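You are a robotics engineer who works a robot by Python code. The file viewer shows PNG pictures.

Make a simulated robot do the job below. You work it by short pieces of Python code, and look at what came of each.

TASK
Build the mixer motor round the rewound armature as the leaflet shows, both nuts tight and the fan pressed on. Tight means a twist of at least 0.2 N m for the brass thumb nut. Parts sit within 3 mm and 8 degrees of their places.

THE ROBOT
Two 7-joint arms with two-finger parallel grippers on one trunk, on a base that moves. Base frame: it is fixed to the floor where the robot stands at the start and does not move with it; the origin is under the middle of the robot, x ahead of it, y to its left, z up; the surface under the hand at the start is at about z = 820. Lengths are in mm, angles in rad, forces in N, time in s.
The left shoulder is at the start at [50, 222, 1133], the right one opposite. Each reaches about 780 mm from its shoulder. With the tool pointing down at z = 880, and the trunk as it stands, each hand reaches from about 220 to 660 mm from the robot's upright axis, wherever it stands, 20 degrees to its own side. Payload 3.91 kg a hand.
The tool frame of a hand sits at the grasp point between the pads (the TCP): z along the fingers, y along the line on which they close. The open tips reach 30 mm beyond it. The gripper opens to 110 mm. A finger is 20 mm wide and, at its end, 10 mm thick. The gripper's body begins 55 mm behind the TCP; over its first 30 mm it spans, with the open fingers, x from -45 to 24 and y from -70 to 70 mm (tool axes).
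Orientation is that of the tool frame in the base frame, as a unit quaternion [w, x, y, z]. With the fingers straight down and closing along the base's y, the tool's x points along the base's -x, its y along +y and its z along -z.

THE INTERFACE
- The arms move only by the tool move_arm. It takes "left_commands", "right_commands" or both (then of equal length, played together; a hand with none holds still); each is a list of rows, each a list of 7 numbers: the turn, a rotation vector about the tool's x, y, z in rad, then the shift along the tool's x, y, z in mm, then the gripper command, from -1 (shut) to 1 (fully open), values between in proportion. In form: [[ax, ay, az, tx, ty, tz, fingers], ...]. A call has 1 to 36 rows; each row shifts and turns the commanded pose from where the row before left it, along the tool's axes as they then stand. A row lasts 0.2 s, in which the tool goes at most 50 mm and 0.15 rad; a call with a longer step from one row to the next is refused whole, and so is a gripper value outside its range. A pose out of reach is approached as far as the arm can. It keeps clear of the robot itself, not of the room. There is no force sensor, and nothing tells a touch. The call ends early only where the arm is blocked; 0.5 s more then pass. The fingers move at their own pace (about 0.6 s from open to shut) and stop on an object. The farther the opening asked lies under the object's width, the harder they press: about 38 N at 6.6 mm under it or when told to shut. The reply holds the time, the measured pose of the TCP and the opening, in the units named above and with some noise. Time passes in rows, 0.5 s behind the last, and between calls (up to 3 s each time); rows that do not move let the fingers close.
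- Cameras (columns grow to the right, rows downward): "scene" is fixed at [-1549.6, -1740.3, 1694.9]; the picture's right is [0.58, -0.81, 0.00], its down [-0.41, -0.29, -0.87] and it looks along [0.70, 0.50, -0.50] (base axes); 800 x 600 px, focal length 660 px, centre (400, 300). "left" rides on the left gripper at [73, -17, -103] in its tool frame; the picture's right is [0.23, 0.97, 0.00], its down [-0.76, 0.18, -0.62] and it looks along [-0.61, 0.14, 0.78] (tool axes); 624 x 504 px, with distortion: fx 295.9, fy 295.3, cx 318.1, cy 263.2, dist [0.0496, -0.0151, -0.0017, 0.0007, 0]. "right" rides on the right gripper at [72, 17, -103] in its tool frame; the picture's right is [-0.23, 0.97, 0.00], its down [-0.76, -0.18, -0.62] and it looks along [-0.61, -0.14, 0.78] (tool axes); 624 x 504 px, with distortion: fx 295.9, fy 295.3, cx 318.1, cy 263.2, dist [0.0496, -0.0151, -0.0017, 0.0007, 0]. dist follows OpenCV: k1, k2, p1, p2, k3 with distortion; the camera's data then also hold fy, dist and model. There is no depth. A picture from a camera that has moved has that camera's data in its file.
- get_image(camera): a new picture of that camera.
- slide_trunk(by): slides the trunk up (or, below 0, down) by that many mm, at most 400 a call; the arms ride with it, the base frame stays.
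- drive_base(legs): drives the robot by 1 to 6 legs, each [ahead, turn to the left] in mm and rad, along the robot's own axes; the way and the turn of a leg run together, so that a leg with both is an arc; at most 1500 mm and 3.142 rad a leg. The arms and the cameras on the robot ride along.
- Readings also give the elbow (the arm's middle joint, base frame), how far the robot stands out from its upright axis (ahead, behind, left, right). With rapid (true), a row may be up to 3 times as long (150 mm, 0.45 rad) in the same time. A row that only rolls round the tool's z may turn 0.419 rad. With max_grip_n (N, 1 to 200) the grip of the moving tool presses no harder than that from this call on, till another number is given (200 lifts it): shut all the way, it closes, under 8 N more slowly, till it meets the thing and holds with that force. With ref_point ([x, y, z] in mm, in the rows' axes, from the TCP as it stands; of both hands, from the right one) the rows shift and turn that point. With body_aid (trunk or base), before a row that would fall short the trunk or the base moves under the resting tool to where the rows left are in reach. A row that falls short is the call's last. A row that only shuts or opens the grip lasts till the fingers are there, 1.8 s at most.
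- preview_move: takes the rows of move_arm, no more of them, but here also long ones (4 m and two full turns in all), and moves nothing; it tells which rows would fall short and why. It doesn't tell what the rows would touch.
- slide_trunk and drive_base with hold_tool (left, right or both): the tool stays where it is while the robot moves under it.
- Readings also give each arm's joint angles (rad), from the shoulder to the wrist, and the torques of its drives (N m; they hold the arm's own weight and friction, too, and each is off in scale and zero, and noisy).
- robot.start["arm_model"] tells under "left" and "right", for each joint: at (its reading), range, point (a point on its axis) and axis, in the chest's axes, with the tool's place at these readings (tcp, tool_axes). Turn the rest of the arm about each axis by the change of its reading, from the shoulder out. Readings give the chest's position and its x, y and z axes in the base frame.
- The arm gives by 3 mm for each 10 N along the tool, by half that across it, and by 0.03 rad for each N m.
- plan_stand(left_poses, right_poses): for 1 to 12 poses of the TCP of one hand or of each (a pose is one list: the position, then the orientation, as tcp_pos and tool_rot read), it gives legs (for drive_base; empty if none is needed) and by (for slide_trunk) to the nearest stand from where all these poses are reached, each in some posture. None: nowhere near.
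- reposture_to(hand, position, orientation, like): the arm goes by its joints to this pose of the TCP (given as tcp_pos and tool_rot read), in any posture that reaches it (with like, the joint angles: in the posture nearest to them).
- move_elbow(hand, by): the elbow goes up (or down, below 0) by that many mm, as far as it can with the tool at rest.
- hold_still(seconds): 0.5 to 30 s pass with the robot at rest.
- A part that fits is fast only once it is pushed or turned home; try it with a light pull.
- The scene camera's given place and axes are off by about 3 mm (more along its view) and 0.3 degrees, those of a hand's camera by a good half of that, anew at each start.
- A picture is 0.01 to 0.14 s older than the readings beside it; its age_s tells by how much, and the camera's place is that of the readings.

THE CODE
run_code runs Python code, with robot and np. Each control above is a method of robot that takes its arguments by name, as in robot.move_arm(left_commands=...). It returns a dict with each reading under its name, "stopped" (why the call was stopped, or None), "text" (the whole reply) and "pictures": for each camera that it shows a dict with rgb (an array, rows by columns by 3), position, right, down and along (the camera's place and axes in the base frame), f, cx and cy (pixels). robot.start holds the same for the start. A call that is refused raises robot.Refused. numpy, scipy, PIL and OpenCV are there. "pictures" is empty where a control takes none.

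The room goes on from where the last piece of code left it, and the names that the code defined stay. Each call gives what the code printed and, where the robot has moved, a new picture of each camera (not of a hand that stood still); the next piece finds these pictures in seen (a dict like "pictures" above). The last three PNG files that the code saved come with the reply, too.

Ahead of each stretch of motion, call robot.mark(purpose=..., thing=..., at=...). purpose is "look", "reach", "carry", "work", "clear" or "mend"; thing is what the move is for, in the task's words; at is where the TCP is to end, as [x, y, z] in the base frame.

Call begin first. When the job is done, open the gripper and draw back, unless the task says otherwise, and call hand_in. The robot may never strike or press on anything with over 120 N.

Request:
begin()

```text
The code runs in /workdir/runs/start0.
clock: 0.0
left_tcp_pos: [402.6, 17.3, 1190.1]
left_tool_rot: [-0.001, -0.001, 1.0, 0.0]
left_width: 110.1
left_joint angles: [2.014, 0.211, -1.328, 1.379, 1.962, -1.96, 1.3]
left_joint torques: [11.48, 1.46, 5.38, -2.8, -0.14, -0.02, 0.07]
left_elbow: [316.6, 265.4, 1267.1]
right_tcp_pos: [356.2, -299.4, 1194.8]
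right_tool_rot: [-0.001, -0.001, 1.0, 0.0]
right_width: 109.9
right_joint angles: [-0.307, 2.22, 0.789, 1.761, -0.873, 1.784, -2.519]
right_joint torques: [7.01, 6.82, 3.25, -3.33, -0.07, 0.04, 0.0]
right_elbow: [117.9, -455.2, 1308.3]
trunk travel left (down, up): [-375.0, 107.0]
robot x, y, heading: [-0.0, 2.7, -0.001]
stands out: [448.0, 293.0, 332.0, 525.0]
chest position: [0.5, 0.6, 1132.9]
chest axes: [[1.0, 0.0, 0.0], [0.0, 1.0, 0.0], [0.0, 0.0, 1.0]]
at 0 s; pictures: scene, right, left
```

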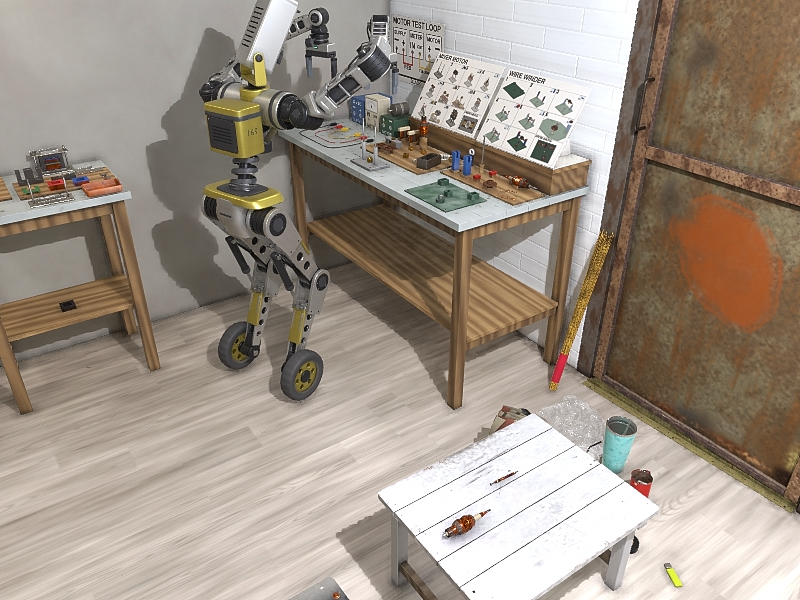

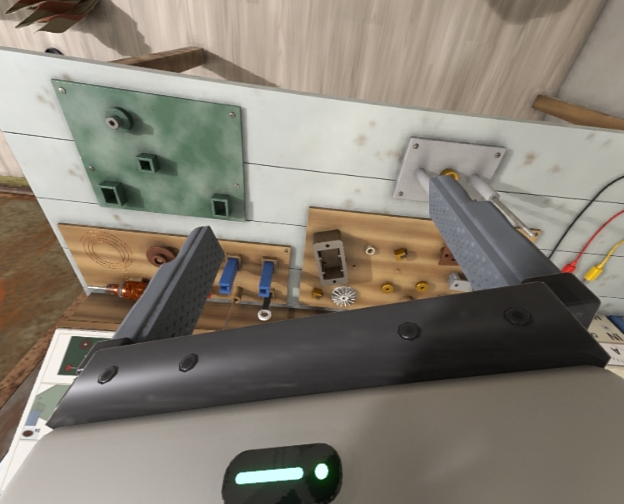

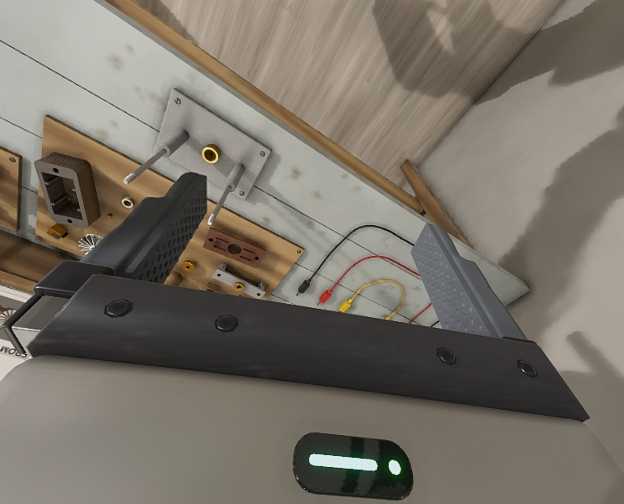

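```python
import cv2, os
from PIL import Image
print(robot.start.keys())
print(robot.start['arm_model'])
P=robot.start['pictures']
for k,v in P.items():
    print(k,{a:b for a,b in v.items() if a!='rgb'})
def crop(p,x0,y0,x1,y1,s,name):
    im=Image.fromarray(p['rgb'] if isinstance(p,dict) else p).crop((x0,y0,x1,y1)).resize((int((x1-x0)*s),int((y1-y0)*s)),Image.BICUBIC); im.save(name)
crop(P['scene'],390,40,600,180,6,'a.png')
crop(P['scene'],290,100,540,230,5,'b.png')
print(os.getcwd(), os.listdir('.'))
```

```text
dict_keys(['stopped', 'text', 'clock', 'left_tcp_pos', 'left_tool_rot', 'left_width', 'left_joint angles', 'left_joint torques', 'left_elbow', 'right_tcp_pos', 'right_tool_rot', 'right_width', 'right_joint angles', 'right_joint torques', 'right_elbow', 'trunk travel left (down, up)', 'robot x, y, heading', 'stands out', 'chest position', 'chest axes', 'pictures', 'arm_model'])
{'left': {'at': [2.01411, 0.21153, -1.3275, 1.37829, 1.96192, -1.95966, 1.29992], 'range': [[-1.15192, 2.96706], [-0.40143, 2.56563], [-2.56563, 2.56563], [0.03491, 2.51327], [-2.86234, 2.86234], [-2.00713, 2.00713], [-3.00197, 3.00197]], 'point': [[50.0, 157.8, 0.0], [50.0, 222.2, 0.0], [128.9, 241.0, 37.4], [314.5, 265.7, 130.9], [354.4, 191.4, 172.9], [403.0, 16.8, 247.3], [403.0, 16.8, 192.3]], 'axis': [[0.0, -1.0, 0.0], [-0.4289, 0.0, 0.9033], [-0.8832, -0.2099, -0.4194], [0.462, -0.2355, -0.8551], [-0.2483, 0.8912, -0.3796], [-0.9633, -0.2686, -0.0006], [-0.0007, 0.0002, 1.0]], 'slides': [False, False, False, False, False, False, False], 'tcp': [403.1, 16.8, 57.3], 'tool_axes': [[-1.0, -0.001, -0.0007], [-0.001, 1.0, -0.0002], [0.0007, -0.0002, -1.0]]}, 'right': {'at': [-0.307, 2.22041, 0.78871, 1.76104, -0.87197, 1.78285, -2.51799], 'range': [[-1.15192, 2.96706], [-0.40143, 2.56563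], [-2.56563, 2.56563], [0.03491, 2.51327], [-2.86234, 2.86234], [-2.00713, 2.00713], [-3.00197, 3.00197]], 'point': [[50.0, -157.8, 0.0], [50.0, -222.2, 0.0], [66.3, -293.3, 51.5], [121.2, -450.6, 178.1], [201.1, -411.9, 210.1], [356.3, -299.9, 251.3], [356.3, -299.8, 196.3]], 'axis': [[0.0, -1.0, 0.0], [-0.9533, 0.0, 0.3022], [0.1828, -0.7963, 0.5766], [-0.5068, 0.4262, 0.7493], [0.7927, 0.572, 0.2107], [-0.5854, 0.8107, 0.0015], [-0.0007, 0.0013, -1.0]], 'slides': [False, False, False, False, False, False, False], 'tcp': [356.2, -299.7, 61.3], 'tool_axes': [[-1.0, -0.0018, 0.0007], [-0.0018, 1.0, 0.0013], [-0.0007, 0.0013, -1.0]]}}
scene {'position': array([-1549.6, -1740.3,  1694.9]), 'right': array([ 0.5826, -0.8127,  0.    ]), 'down': array([-0.4062, -0.2912, -0.8662]), 'along': array([ 0.704 ,  0.5046, -0.4998]), 'f': 660.4, 'cx': 400.0, 'cy': 300.0, 'age_s': 0.115}
right {'position': array([ 284.6, -281.2, 1297.9]), 'right': array([2.251e-01, 9.744e-01, 7.000e-04]), 'down': array([ 0.7622, -0.1766,  0.6227]), 'along': array([ 0.6069, -0.1397, -0.7824]), 'f': 295.9, 'cx': 318.1, 'cy': 263.2, 'fy': 295.3, 'dist': array([ 0.0496, -0.0151, -0.0017,  0.0007,  0.    ]), 'model': 'radial', 'age_s': 0.028}
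left {'position': array([3.3110e+02, 6.0000e-01, 1.2932e+03]), 'right': array([-2.278e-01,  9.737e-01, -3.000e-04]), 'down': array([0.7613, 0.1783, 0.6234]), 'along': array([ 0.6071,  0.1418, -0.7819]), 'f': 295.9, 'cx': 318.1, 'cy': 263.2, 'fy': 295.3, 'dist': array([ 0.0496, -0.0151, -0.0017,  0.0007,  0.    ]), 'model': 'radial', 'age_s': 0.024}
/workdir/runs/start0 ['now.json', '.link', '.new', 'a.png', '.mark', '.shown', 'printed.txt', 'pics', 'b.png']
at 0 s; pictures: a.png, b.png
```

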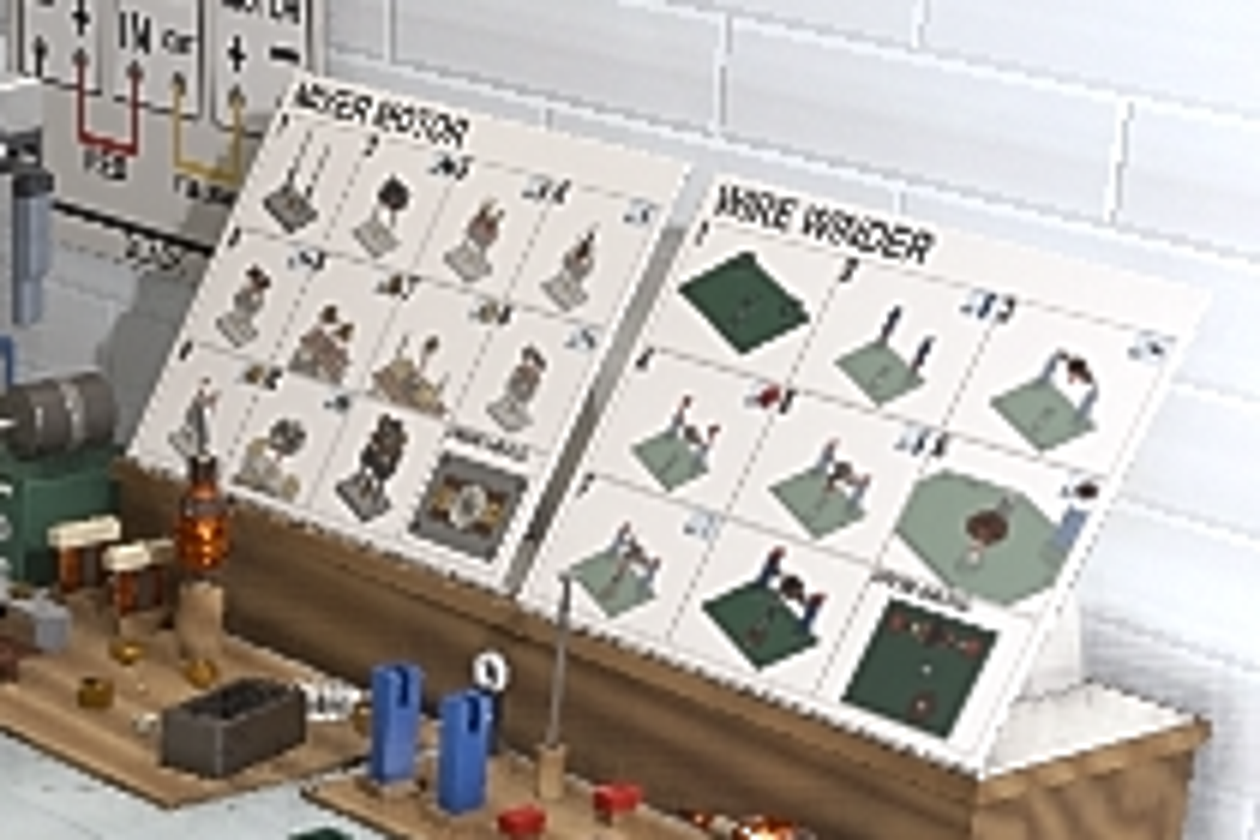

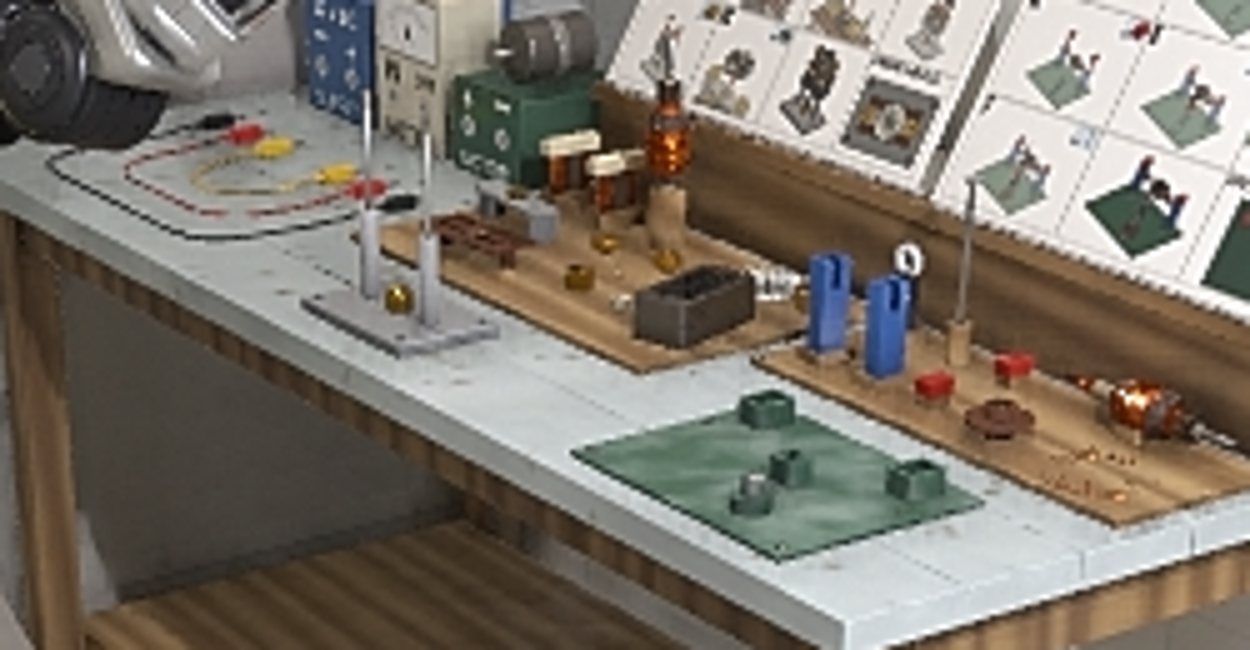

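```python
from scipy.spatial.transform import Rotation as Rot
def ray(p,u,v):
    if 'dist' in p:
        K=np.array([[p['f'],0,p['cx']],[0,p['fy'],p['cy']],[0,0,1]])
        x,y=cv2.undistortPoints(np.array([[[u,v]]],float),K,np.array(p['dist']))[0,0]
    else:
        x,y=(u-p['cx'])/p['f'],(v-p['cy'])/p['f']
    d=x*p['right']+y*p['down']+p['along']
    return np.array(p['position']),d/np.linalg.norm(d)
def onz(p,u,v,z):
    o,d=ray(p,u,v); return o+d*(z-o[2])/d[2]
def proj(p,X):
    X=np.atleast_2d(X)-p['position']
    c=np.stack([X@p['right'],X@p['down'],X@p['along']],1)
    x,y=c[:,0]/c[:,2],c[:,1]/c[:,2]
    if 'dist' in p:
        k1,k2,p1,p2,k3=p['dist']; r2=x*x+y*y; g=1+k1*r2+k2*r2*r2+k3*r2**3
        x,y=x*g+2*p1*x*y+p2*(r2+2*x*x), y*g+p1*(r2+2*y*y)+2*p2*x*y
    return np.stack([p['cx']+p['f']*x,p['cy']+p.get('fy',p['f'])*y],1)
def tri(*obs):
    A=np.zeros((3,3));b=np.zeros(3);rs=[]
    for p,u,v in obs:
        o,d=ray(p,u,v);M=np.eye(3)-np.outer(d,d);A+=M;b+=M@o;rs.append((o,M))
    X=np.linalg.solve(A,b)
    return X,[round(float(np.linalg.norm(M@(X-o))),2) for o,M in rs]
np.set_printoptions(precision=2,suppress=True,linewidth=150)
crop(P['right'],290,120,560,330,4.5,'a.png')
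crop(P['left'],0,80,340,330,3.5,'b.png')
S=P['scene']
for n,(u,v) in dict(base1=(350,160),base2=(370,171),base3=(390,166),board1=(361,147),board2=(419,174),riser=(453,210)).items(): print(n,onz(S,u,v,825))
print('bush',tri((P['left'],210,153),(P['right'],451,176),(S,370,159)))
print('fan',tri((P['left'],90,243),(P['right'],344,297),(S,445,157)))
for z in (900,920,940): print(z,onz(S,411,118,z),onz(S,476,138,z),onz(S,553,168,z))
```

```text
base1 [502.91 -12.83 825.  ]
base2 [ 441.96 -165.74  825.  ]
base3 [ 537.89 -194.03  825.  ]
board1 [671.39  62.95 825.  ]
board2 [ 526.14 -344.5   825.  ]
riser [ 287.29 -648.66  825.  ]
bush (array([ 509.39, -119.17,  848.59]), [1.83, 2.54, 4.22])
fan (array([ 737.59, -331.6 ,  839.  ]), [4.08, 5.98, 2.65])
900 [964.19  -0.86 900.  ] [ 859.29 -405.38  900.  ] [ 689.51 -828.95  900.  ]
920 [900.94 -44.63 920.  ] [ 798.68 -438.97  920.  ] [ 633.18 -851.88  920.  ]
940 [837.69 -88.39 940.  ] [ 738.07 -472.55  940.  ] [ 576.84 -874.81  940.  ]
at 0 s; pictures: a.png, b.png
```

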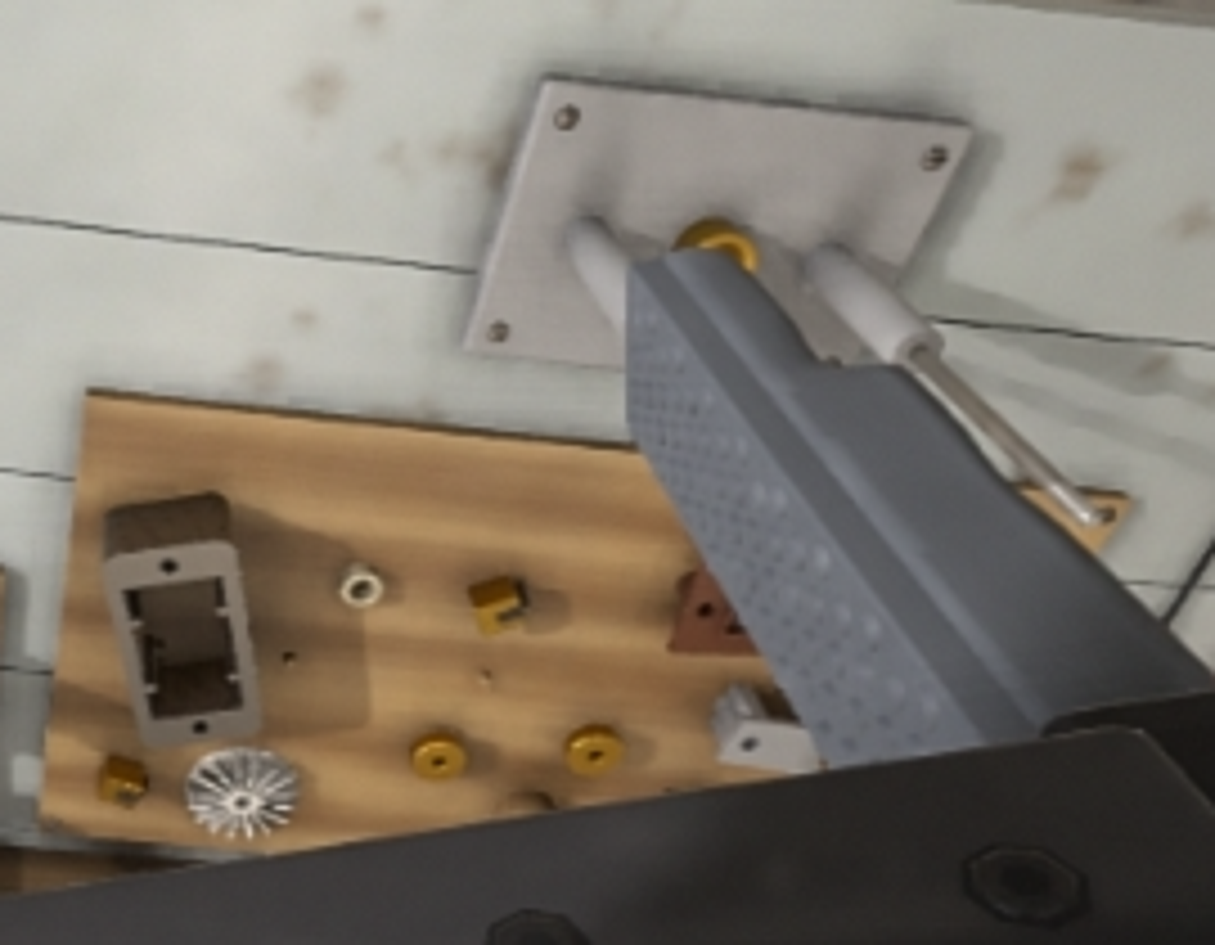

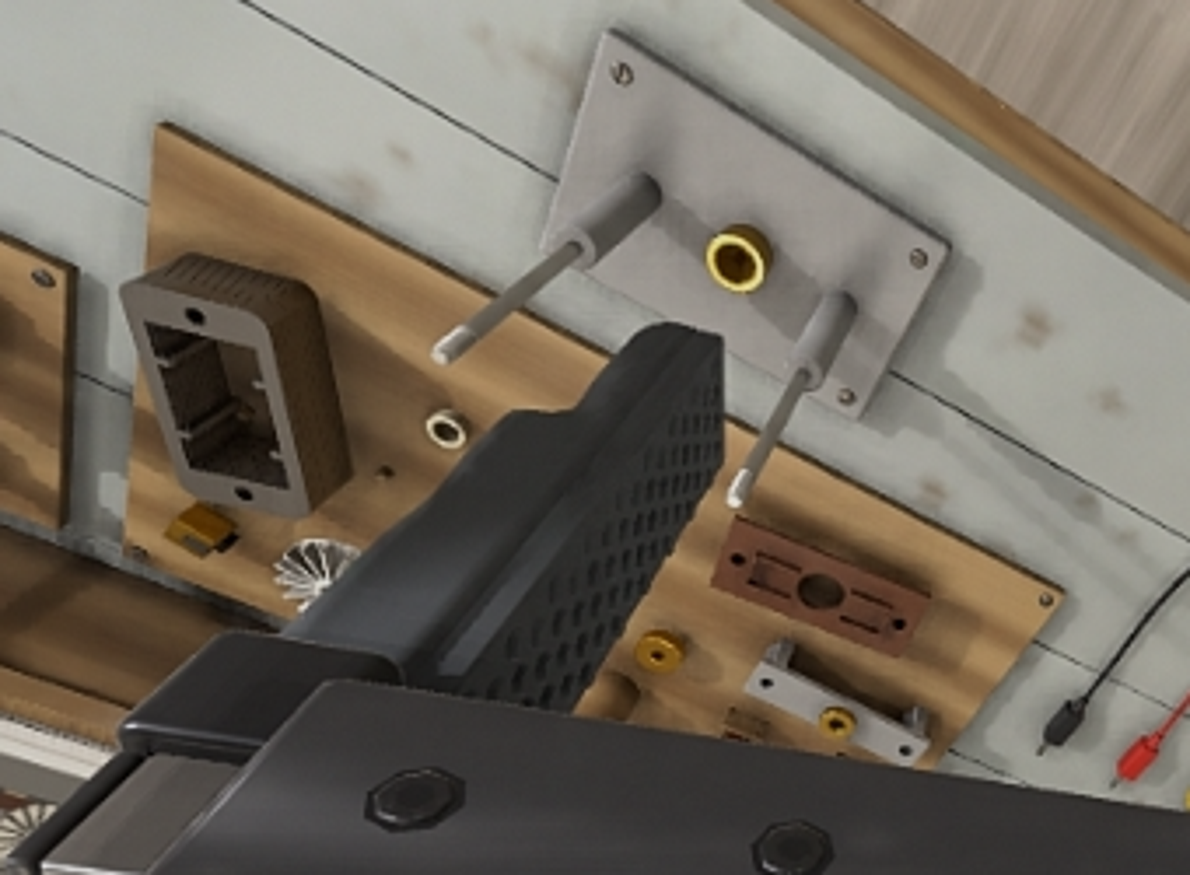

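```python
R0,L0=P['right'],P['left']
for u,v in [(0,47),(200,79),(400,106),(620,130)]: print('edge',onz(R0,u,v,820))
for u,v in [(110,0),(300,123),(528,290)]: print('edgeL',onz(L0,u,v,820))
def cr(x0,y0,s): return lambda u,v:(x0+u/s-0.5,y0+v/s-0.5)
a=cr(290,120,4.5);b=cr(0,80,3.5)
for n,pa,pb in [('screw1',(566,118),(621,73)),('screw2',(934,157),(917,259)),('rodL tip',(1090,515),(735,500)),('spacer',(361,588),(446,429)),('stator h1',(169,566),(195,316)),('stator h2',(200,727),(244,494)),('nut',(596,752),(658,653)),('brushplate h',(706,609),(738,559)),('bridge h',(749,743),(767,682)),('boardcorner',(88,391),(162,124)),('boardscrew',(1105,514),(1045,600))]:
    print(n,*tri((R0,*a(*pa)),(L0,*b(*pb))))
for u,v in [(457,232),(587,192),(287,139)]: print(onz(S,u,v,820))
crop(S,330,90,450,190,10,'a.png')
```

```text
edge [ 222.08 -682.08  820.  ]
edge [ 307.26 -450.93  820.  ]
edge [ 400.99 -187.4   820.  ]
edge [511.3  124.47 820.  ]
edgeL [ 370.75 -240.58  820.  ]
edgeL [447.39   0.24 820.  ]
edgeL [668.13 543.87 820.  ]
screw1 [ 457.77 -169.28  829.44] [0.69, 0.69]
screw2 [500.68 -49.06 830.77] [0.24, 0.24]
rodL tip [530.65 -80.27 998.35] [0.33, 0.33]
spacer [ 635.18 -259.45  832.9 ] [0.97, 0.97]
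stator h1 [ 585.56 -333.99  861.54] [0.8, 0.8]
stator h2 [ 673.92 -338.7   861.18] [0.51, 0.51]
nut [ 749.65 -164.95  839.81] [0.66, 0.66]
brushplate h [ 670.12 -120.69  845.32] [0.64, 0.64]
bridge h [ 745.24 -102.43  853.32] [0.76, 0.76]
boardcorner [ 524.   -352.76  821.32] [0.36, 0.36]
boardscrew [672.11  40.07 827.53] [0.29, 0.29]
[ 146.7 -750.7  820. ]
[ 735.46 -953.46  820.  ]
[582.39 425.98 820.  ]
at 0 s; pictures: a.png
```

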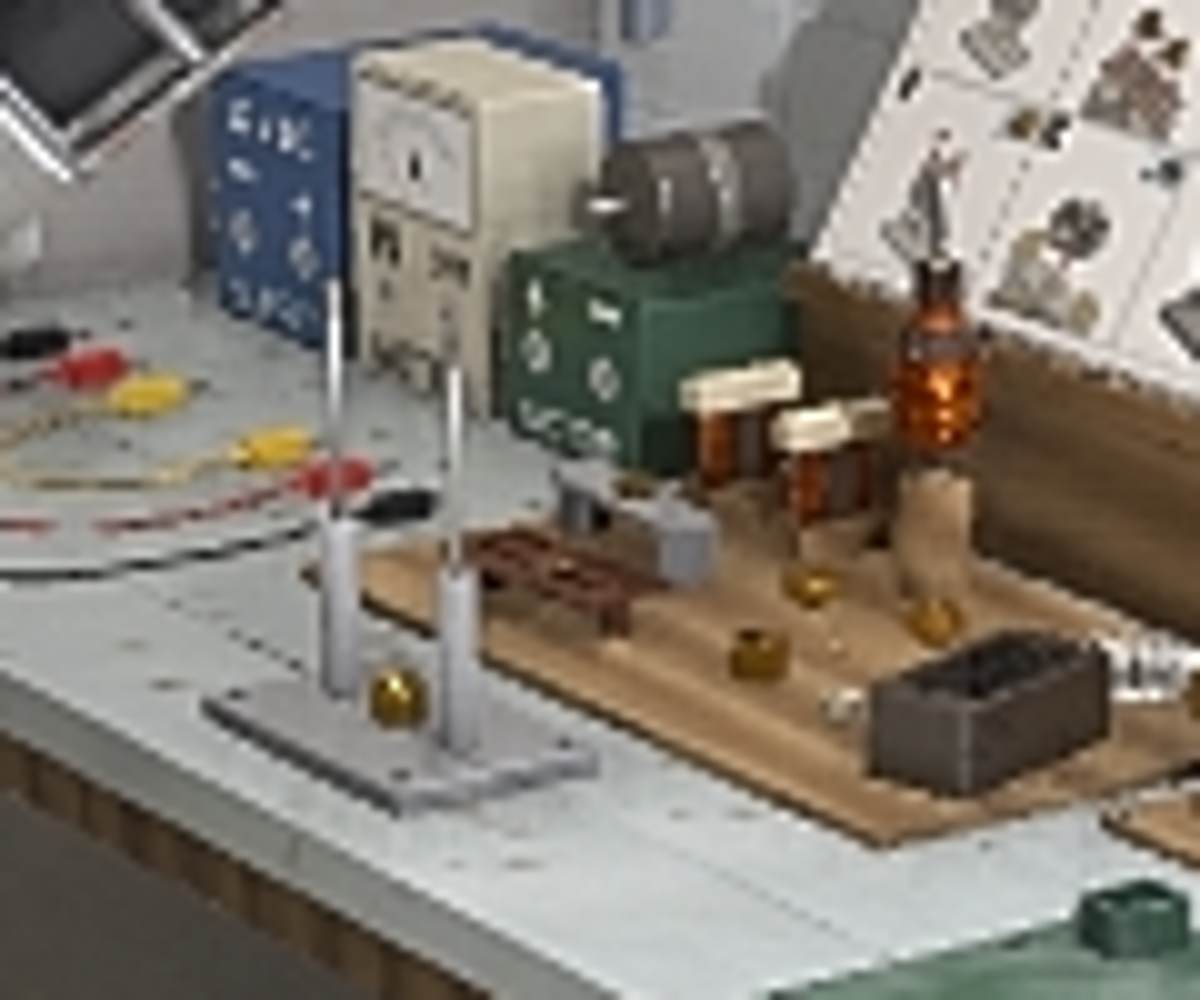

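```python
th=-0.342
U=np.array([np.cos(th),np.sin(th),0]);W=np.array([-np.sin(th),np.cos(th),0]);Z=np.array([0,0,1.])
B=np.stack([U,W,Z],1)
def tob(X): return np.asarray(X)@B
def fromb(x): return B@np.asarray(x,float)
def onplane(p,u,v,n,c):
    o,d=ray(p,u,v); n=np.asarray(n,float); return o+d*(c-o@n)/(d@n)
for y in (-150,-200,-250):
    print(y,'knee',onplane(S,330,279,[0,1,0],y),'wheel',onplane(S,323,372,[0,1,0],y),'pelvis',onplane(S,283,198,[0,1,0],y))
print('leg foot',tob(onz(S,454,409,0)),tob(onz(S,552,362,0)))
print('corner',tob(onz(S,457,232,820)))
for n,(u,v) in dict(tl=(439,52),bl=(411,118)).items(): print(n,tob(onplane(S,u,v,W,260)))
for n,(u,v) in dict(tr=(505,67),br=(476,138)).items(): print(n,tob(onplane(S,u,v,W,-145)))
print('shelf',tob(onplane(S,452,349,U,440)),tob(onplane(S,310,229,U,440)),tob(onplane(S,400,205,U,440)))
crop(S,180,120,480,420,3.5,'a.png')
```

```text
-150 knee [ 186.9  -150.    443.19] wheel [ 108.43 -150.     30.  ] pelvis [ -28.17 -150.    855.65]
-200 knee [ 132.3  -200.    482.55] wheel [  56.3  -200.     82.34] pelvis [ -76.01 -200.    882.03]
-250 knee [  77.71 -250.    521.9 ] wheel [   4.18 -250.    134.69] pelvis [-123.84 -250.    908.42]
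leg foot [ 479.47 -584.76    0.  ] [1037.96 -579.33    0.  ]
corner [ 389.97 -658.03  820.  ]
tl [1012.5   260.   1187.45]
bl [863.65 260.   920.03]
tr [1031.43 -145.   1184.05]
br [ 900.25 -145.    919.73]
shelf [ 440.   -601.6   313.71] [440.   498.52 397.9 ] [ 440.   -263.52  771.84]
at 0 s; pictures: a.png
```

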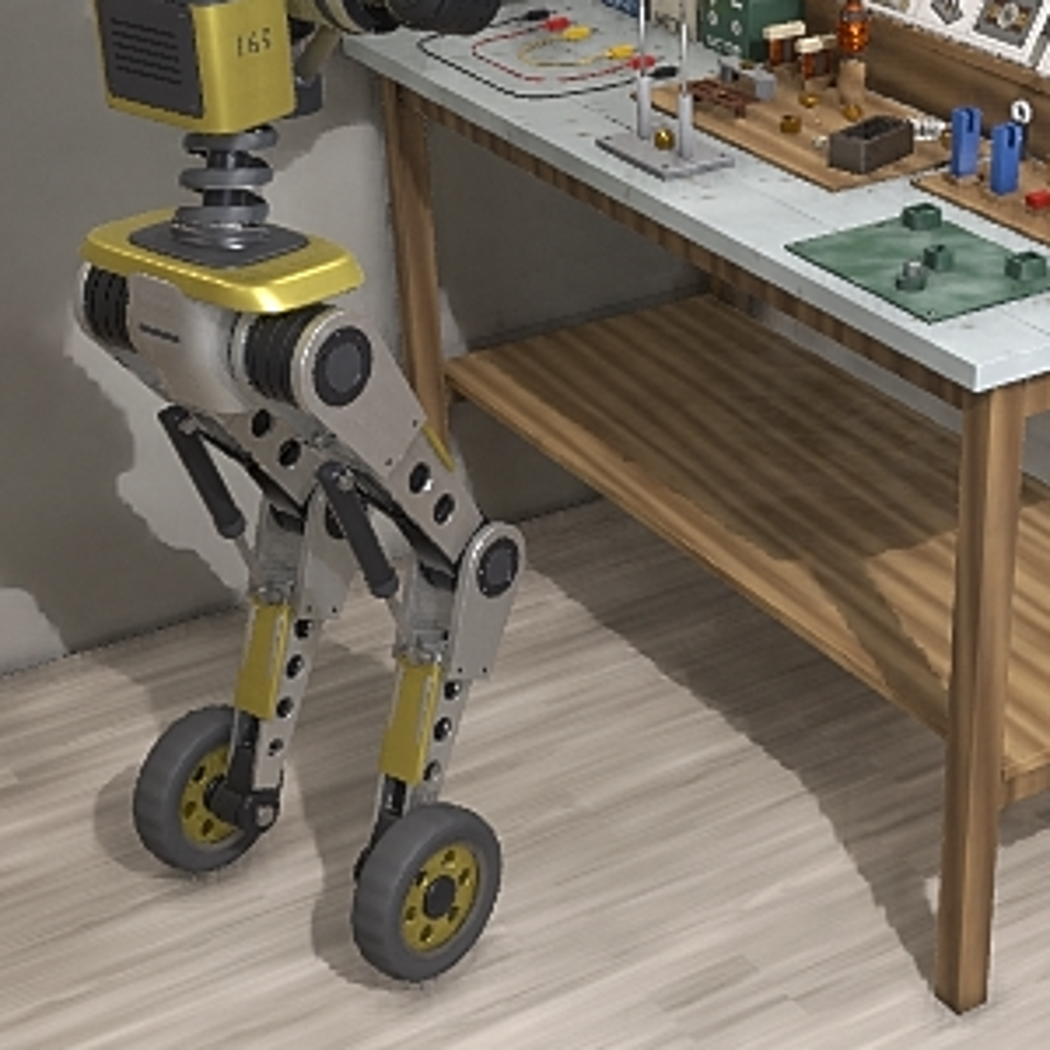

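```python
def q2R(q): return Rot.from_quat([q[1],q[2],q[3],q[0]]).as_matrix()
def R2q(R):
    q=Rot.from_matrix(R).as_quat(); return [q[3],q[0],q[1],q[2]]
last=robot.start
def pose(h,r=None):
    r=r or last
    return np.array(r[h+'_tcp_pos'],float),q2R(r[h+'_tool_rot'])
def show(r=None):
    r=r or last
    for h in ('left','right'):
        p,R=pose(h,r); Rb=B.T@R
        print(h,'uwz',tob(p),'z',Rb[:,2].round(3),'y',Rb[:,1].round(3),'width',r[h+'_width'],'q',np.array(r[h+'_joint angles']))
    print('stopped',r['stopped'],'base',r['robot x, y, heading'],'chest',r['chest position'],'t',r['clock'])
robot.mark(purpose='reach',thing='stand at the bench with the motor parts',at=[555,-20,1190])
last=robot.drive_base(legs=[[215,-0.342]])
print(last['text']); show()
```

```text
clock: 2.0
left_tcp_pos: [594.2, -156.8, 1191.7]
left_tool_rot: [0.0, 0.169, 0.986, 0.0]
left_width: 110.1
left_joint angles: [2.014, 0.211, -1.326, 1.379, 1.962, -1.96, 1.302]
left_joint torques: [11.28, 1.66, 5.35, -3.22, -0.2, -0.03, 0.06]
left_elbow: [596.0, 109.5, 1265.2]
right_tcp_pos: [444.3, -438.3, 1193.8]
right_tool_rot: [0.001, 0.169, 0.986, 0.001]
right_width: 109.9
right_joint angles: [-0.307, 2.22, 0.789, 1.761, -0.873, 1.784, -2.519]
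right_joint torques: [6.68, 7.02, 3.27, -3.42, -0.09, 0.05, -0.01]
right_elbow: [170.1, -502.5, 1313.3]
trunk travel left (down, up): [-375.0, 107.0]
robot x, y, heading: [211.2, -35.1, -0.343]
stands out: [448.0, 293.0, 332.0, 525.0]
chest position: [209.2, -36.6, 1132.9]
chest axes: [[0.9422, -0.3352, -0.0002], [0.3352, 0.9422, 0.0002], [0.0001, -0.0002, 1.0]]
left uwz [ 612.37   51.56 1191.7 ] z [ 0.  0. -1.] y [-0.  1.  0.] width 110.1 q [ 2.01  0.21 -1.33  1.38  1.96 -1.96  1.3 ]
right uwz [ 565.56 -263.91 1193.8 ] z [ 0.  0. -1.] y [-0.  1.  0.] width 109.9 q [-0.31  2.22  0.79  1.76 -0.87  1.78 -2.52]
stopped None base [211.2, -35.1, -0.343] chest [209.2, -36.6, 1132.9] t 2.0
at 2 s; pictures: scene, right, left
```

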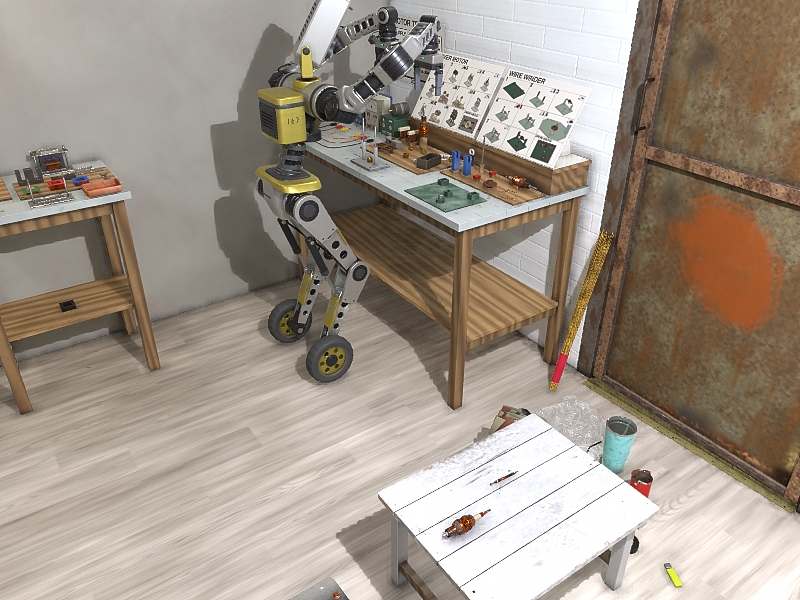

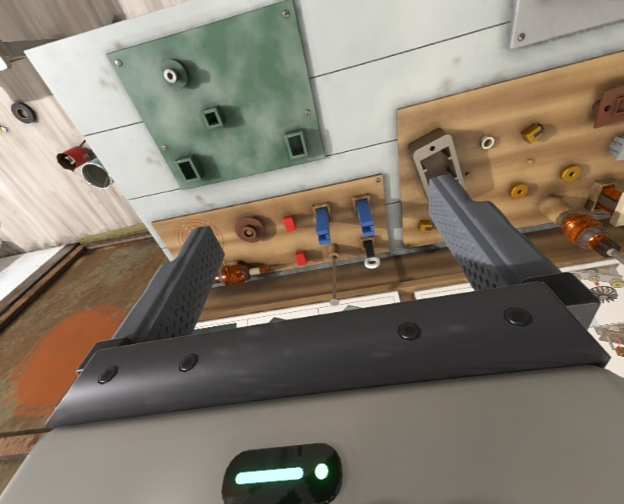

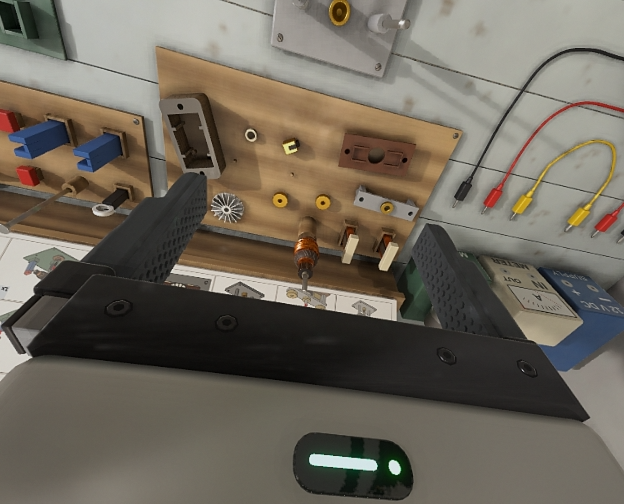

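```python
R1,L1=seen['right'],seen['left']
crop(L1,140,0,480,320,3.6,'a.png')
# tool orientation in bench frame: yaw about z (0: fingers close along w, camera on the near side), tilt = fingers lean away from camera side
def ori(yaw=0,tilt=0,side=0):
    R0=np.array([[-1,0,0],[0,1,0],[0,0,-1.]]).T
    return B@Rot.from_euler('z',yaw,degrees=True).as_matrix()@Rot.from_euler('y',-tilt,degrees=True).as_matrix()@Rot.from_euler('x',side,degrees=True).as_matrix()@R0
def g_of(w): return float(np.clip(w/55-1,-1,1))
grip={'left':1.0,'right':1.0}
def seg(p0,R0,p1,R1,g0,g1,step=40,rstep=0.13,n=None):
    rv=Rot.from_matrix(R0.T@R1).as_rotvec()
    n=n or max(1,int(np.ceil(np.linalg.norm(p1-p0)/step)),int(np.ceil(np.linalg.norm(rv)/rstep)))
    return [(p0+(p1-p0)*i/n,R0@Rot.from_rotvec(rv*i/n).as_matrix(),g0+(g1-g0)*i/n) for i in range(1,n+1)]
def torows(p,R,pts):
    rows=[]
    for p1,R1,g in pts:
        rows.append([*map(float,Rot.from_matrix(R.T@R1).as_rotvec()),*map(float,R.T@(p1-p)),float(np.clip(g,-1,1))]); p,R=p1,R1
    return rows
def plan(h,wps,start=None):
    p,R=start or pose(h); p0,R0=p,R; g=grip[h]; pts=[]
    for w in wps:
        p1=fromb(w['p']) if 'p' in w else p; Rn=w.get('R',R); g1=w.get('g',g)
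        pts+=seg(p,R,p1,Rn,g,g1,w.get('step',40),w.get('rstep',0.13),w.get('n')); p,R,g=p1,Rn,g1
    return torows(p0,R0,pts),(p,R,g)
def campose(h,p,R):
    c=np.array([73,-17,-103.]) if h=='left' else np.array([72,17,-103.])
    s=1 if h=='left' else -1
    r=np.array([0.228*s,0.974,0]);d=np.array([-0.762,0.178*s,-0.623]);a=np.array([-0.607,0.141*s,0.782])
    return dict(position=p+R@c,right=R@r,down=R@d,along=R@a,f=295.9,fy=295.3,cx=318.1,cy=263.2,dist=np.array([0.0496,-0.0151,-0.0017,0.0007,0]))
leaf=np.array([fromb(x) for x in [(1015,260,1187),(1015,-145,1187),(875,-145,920),(875,260,920)]])
for pp,t,y in [((800,60,1160),40,0),((810,60,1140),45,0),((800,60,1130),50,0),((800,40,1120),55,0),((810,40,1130),55,-8)]:
    print(pp,t,proj(campose('left',fromb(pp),ori(y,t)),leaf).round().tolist())
rows,_=plan('left',[dict(p=(800,60,1130),R=ori(0,50))])
print(robot.preview_move(left_commands=rows)['text'])
```

```text
(800, 60, 1160) 40 [[446.0, 343.0], [75.0, 287.0], [71.0, -100.0], [558.0, 55.0]]
(810, 60, 1140) 45 [[450.0, 345.0], [70.0, 288.0], [37.0, -141.0], [593.0, 39.0]]
(800, 60, 1130) 50 [[443.0, 336.0], [82.0, 279.0], [27.0, -153.0], [605.0, 35.0]]
(800, 40, 1120) 55 [[457.0, 330.0], [108.0, 274.0], [41.0, -175.0], [654.0, 29.0]]
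(810, 40, 1130) 55 [[504.0, 336.0], [147.0, 269.0], [79.0, -157.0], [743.0, -26.0]]
every row is in reach
at 2 s; pictures: scene, a.png
```

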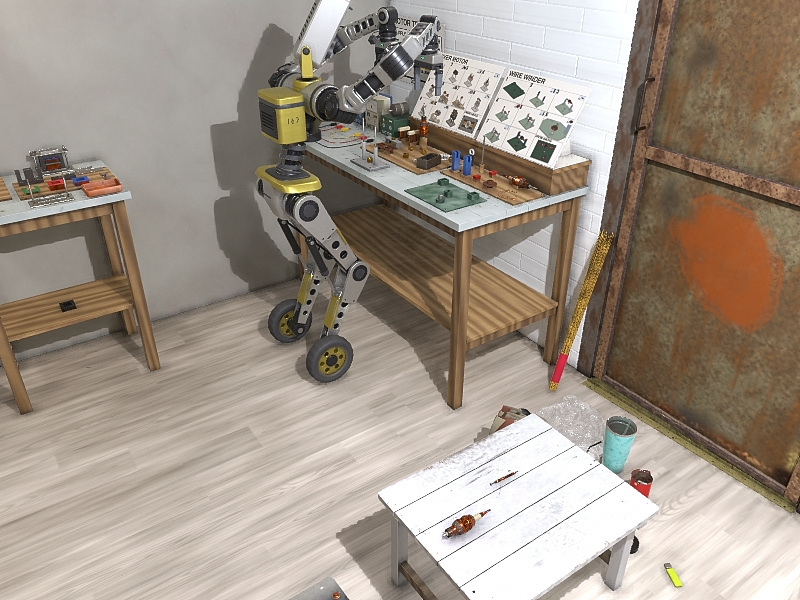

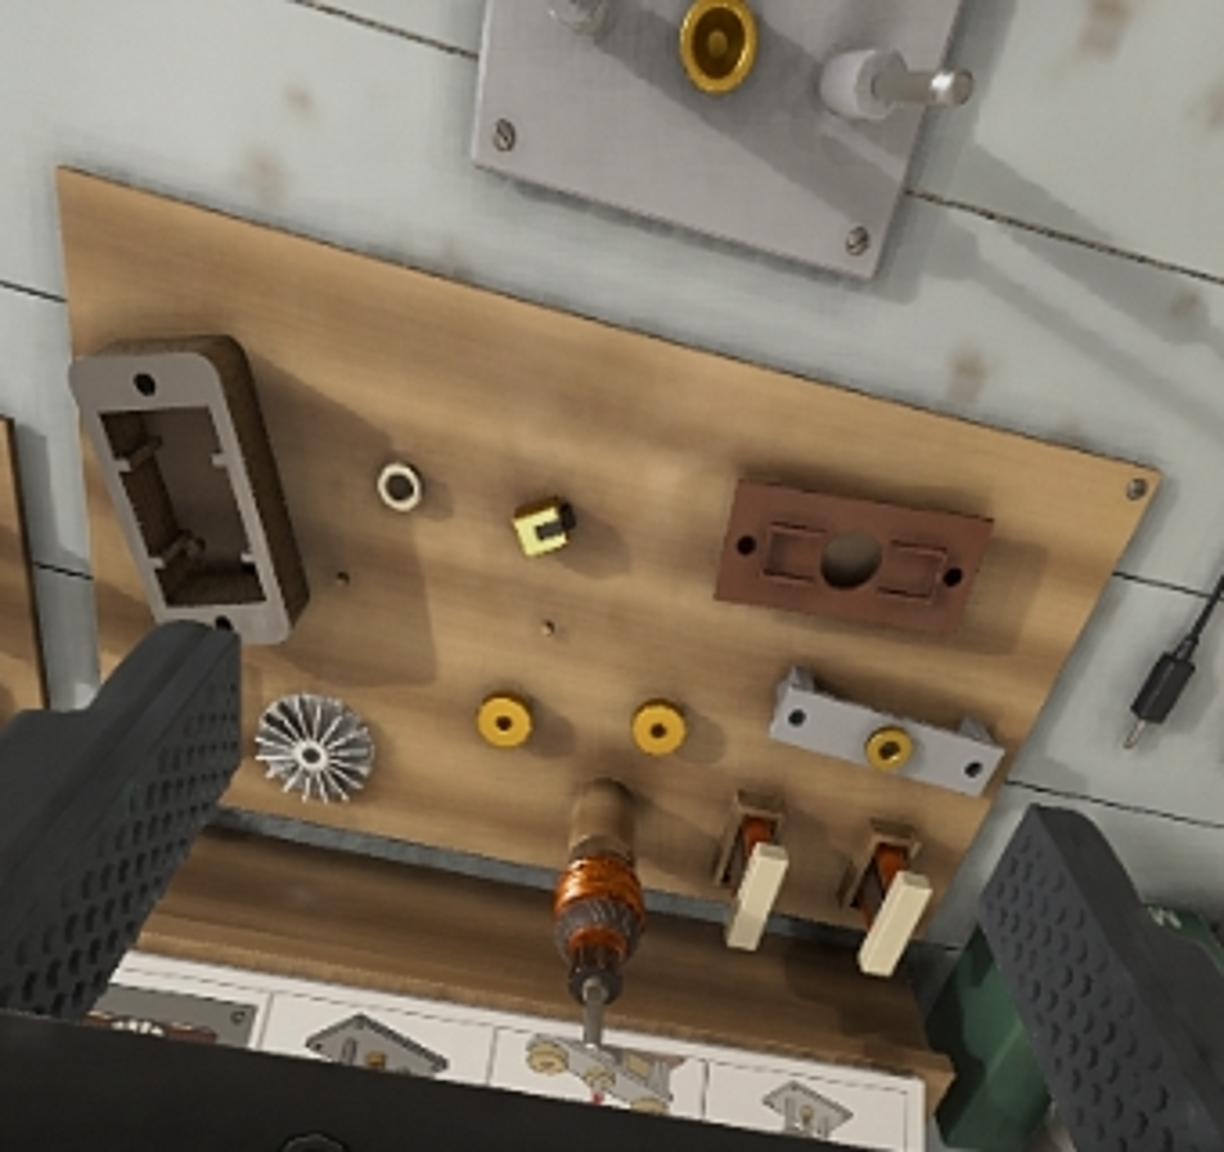

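```python
Rz=lambda a:Rot.from_euler('z',a,degrees=True).as_matrix()
for pp,t,y,r in [((740,50,1150),45,0,0),((740,50,1150),50,0,-13),((740,50,1150),50,0,13),((730,50,1150),50,0,-13),((740,50,1170),45,0,-13),((760,50,1190),40,0,-13),((760,50,1210),35,0,-13),((720,50,1160),50,0,-13)]:
    print(pp,t,r,proj(campose('left',fromb(pp),ori(y,t)@Rz(r)),leaf).round().tolist())
print(tob(tri((L1,140+595/3.6,1045/3.6),(R1,620,258))[0]))
```

```text
(740, 50, 1150) 45 0 [[427.0, 330.0], [120.0, 282.0], [112.0, -35.0], [530.0, 90.0]]
(740, 50, 1150) 50 -13 [[383.0, 326.0], [78.0, 222.0], [129.0, -145.0], [528.0, 123.0]]
(740, 50, 1150) 50 13 [[475.0, 292.0], [172.0, 291.0], [94.0, -4.0], [560.0, -4.0]]
(730, 50, 1150) 50 -13 [[380.0, 325.0], [82.0, 223.0], [133.0, -129.0], [519.0, 127.0]]
(740, 50, 1170) 45 -13 [[383.0, 329.0], [75.0, 225.0], [140.0, -120.0], [512.0, 125.0]]
(760, 50, 1190) 40 -13 [[391.0, 333.0], [65.0, 224.0], [146.0, -124.0], [511.0, 120.0]]
(760, 50, 1210) 35 -13 [[390.0, 334.0], [64.0, 226.0], [155.0, -93.0], [493.0, 126.0]]
(720, 50, 1160) 50 -13 [[379.0, 317.0], [89.0, 216.0], [141.0, -125.0], [514.0, 123.0]]
[829.38  86.33 979.75]
at 2 s; pictures: none, as the robot has not moved
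```

```python
def go(h,wps,**kw):
    global last
    rows,(p,R,g)=plan(h,wps)
    last=robot.move_arm(**{h+'_commands':rows},**kw); grip[h]=g
    pm,Rm=pose(h)
    print(h,'rows',len(rows),'err uwz',tob(pm-p),'rot err deg',np.degrees(tob(Rot.from_matrix(Rm@R.T).as_rotvec())),'width',last[h+'_width'],'stopped',last['stopped'],'q',np.array(last[h+'_joint angles']))
    return last
def mark(purpose,thing,p): robot.mark(purpose=purpose,thing=thing,at=[float(x) for x in fromb(p)])
pp=(745,55,1150);Rv=ori(0,53)@Rz(13)
print(proj(campose('left',fromb(pp),Rv),leaf).round().tolist())
rows,_=plan('left',[dict(p=pp,R=Rv)])
t=robot.preview_move(left_commands=rows)['text'];print(t)
if 'every row' in t:
    mark('look','leaflet',pp)
    go('left',[dict(p=pp,R=Rv)])
```

```text
[[472.0, 282.0], [167.0, 281.0], [73.0, -31.0], [571.0, -31.0]]
every row is in reach
left rows 8 err uwz [ 0.39  0.39 -2.3 ] rot err deg [-0.25  0.03 -0.11] width 110.1 stopped None q [ 2.04  0.33 -1.69  1.73  1.1  -1.39  1.25]
at 4 s; pictures: scene, left
```

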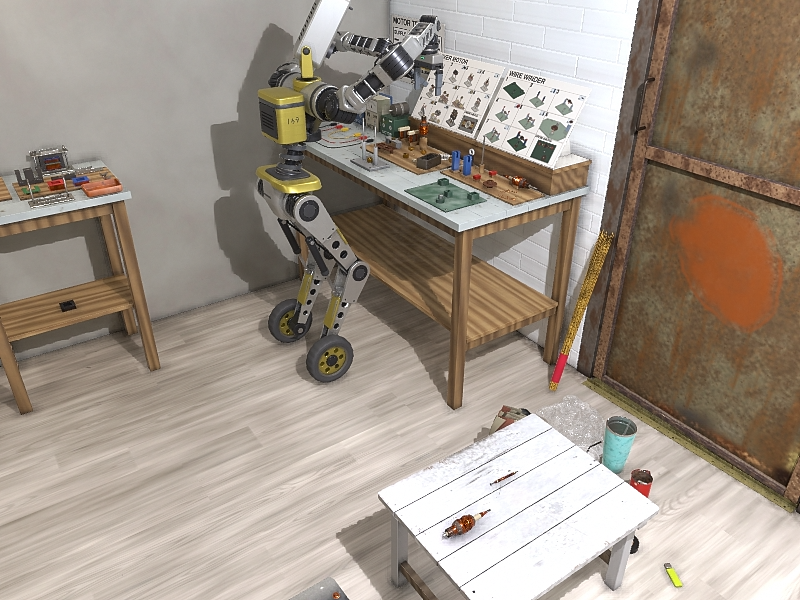

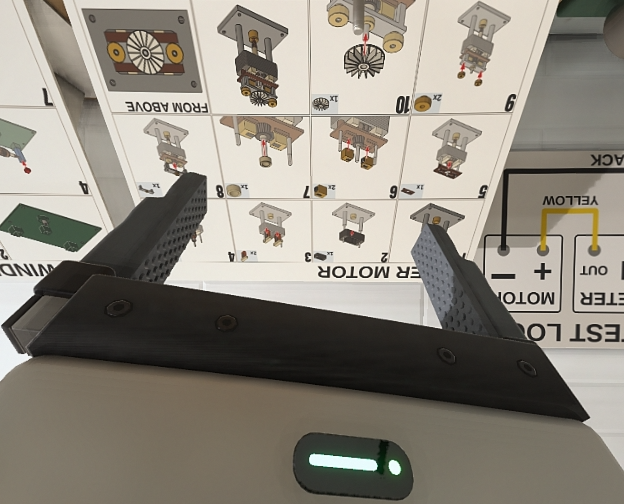

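```python
def snap(cam,n=4):
    ps=[robot.get_image(camera=cam)['pictures'][cam] for _ in range(n)]
    p=dict(ps[-1]); p['rgb']=np.mean([q['rgb'] for q in ps],0).round().astype(np.uint8)
    for k in ('position','right','down','along'): p[k]=np.mean([q[k] for q in ps],0)
    p['spread']=np.std([q['position'] for q in ps],0)
    return p
L2=snap('left',8); print(L2['spread'])
def cropr(p,x0,y0,x1,y1,s,name):
    Image.fromarray(p['rgb']).crop((x0,y0,x1,y1)).resize((int((x1-x0)*s),int((y1-y0)*s)),Image.LANCZOS).rotate(180).save(name)
cropr(L2,300,105,520,270,6,'a.png')
cropr(L2,110,105,330,270,6,'b.png')
cropr(L2,70,0,560,120,3.2,'c.png')
```

```text
[0. 0. 0.]
at 4 s; pictures: a.png, b.png, c.png
```

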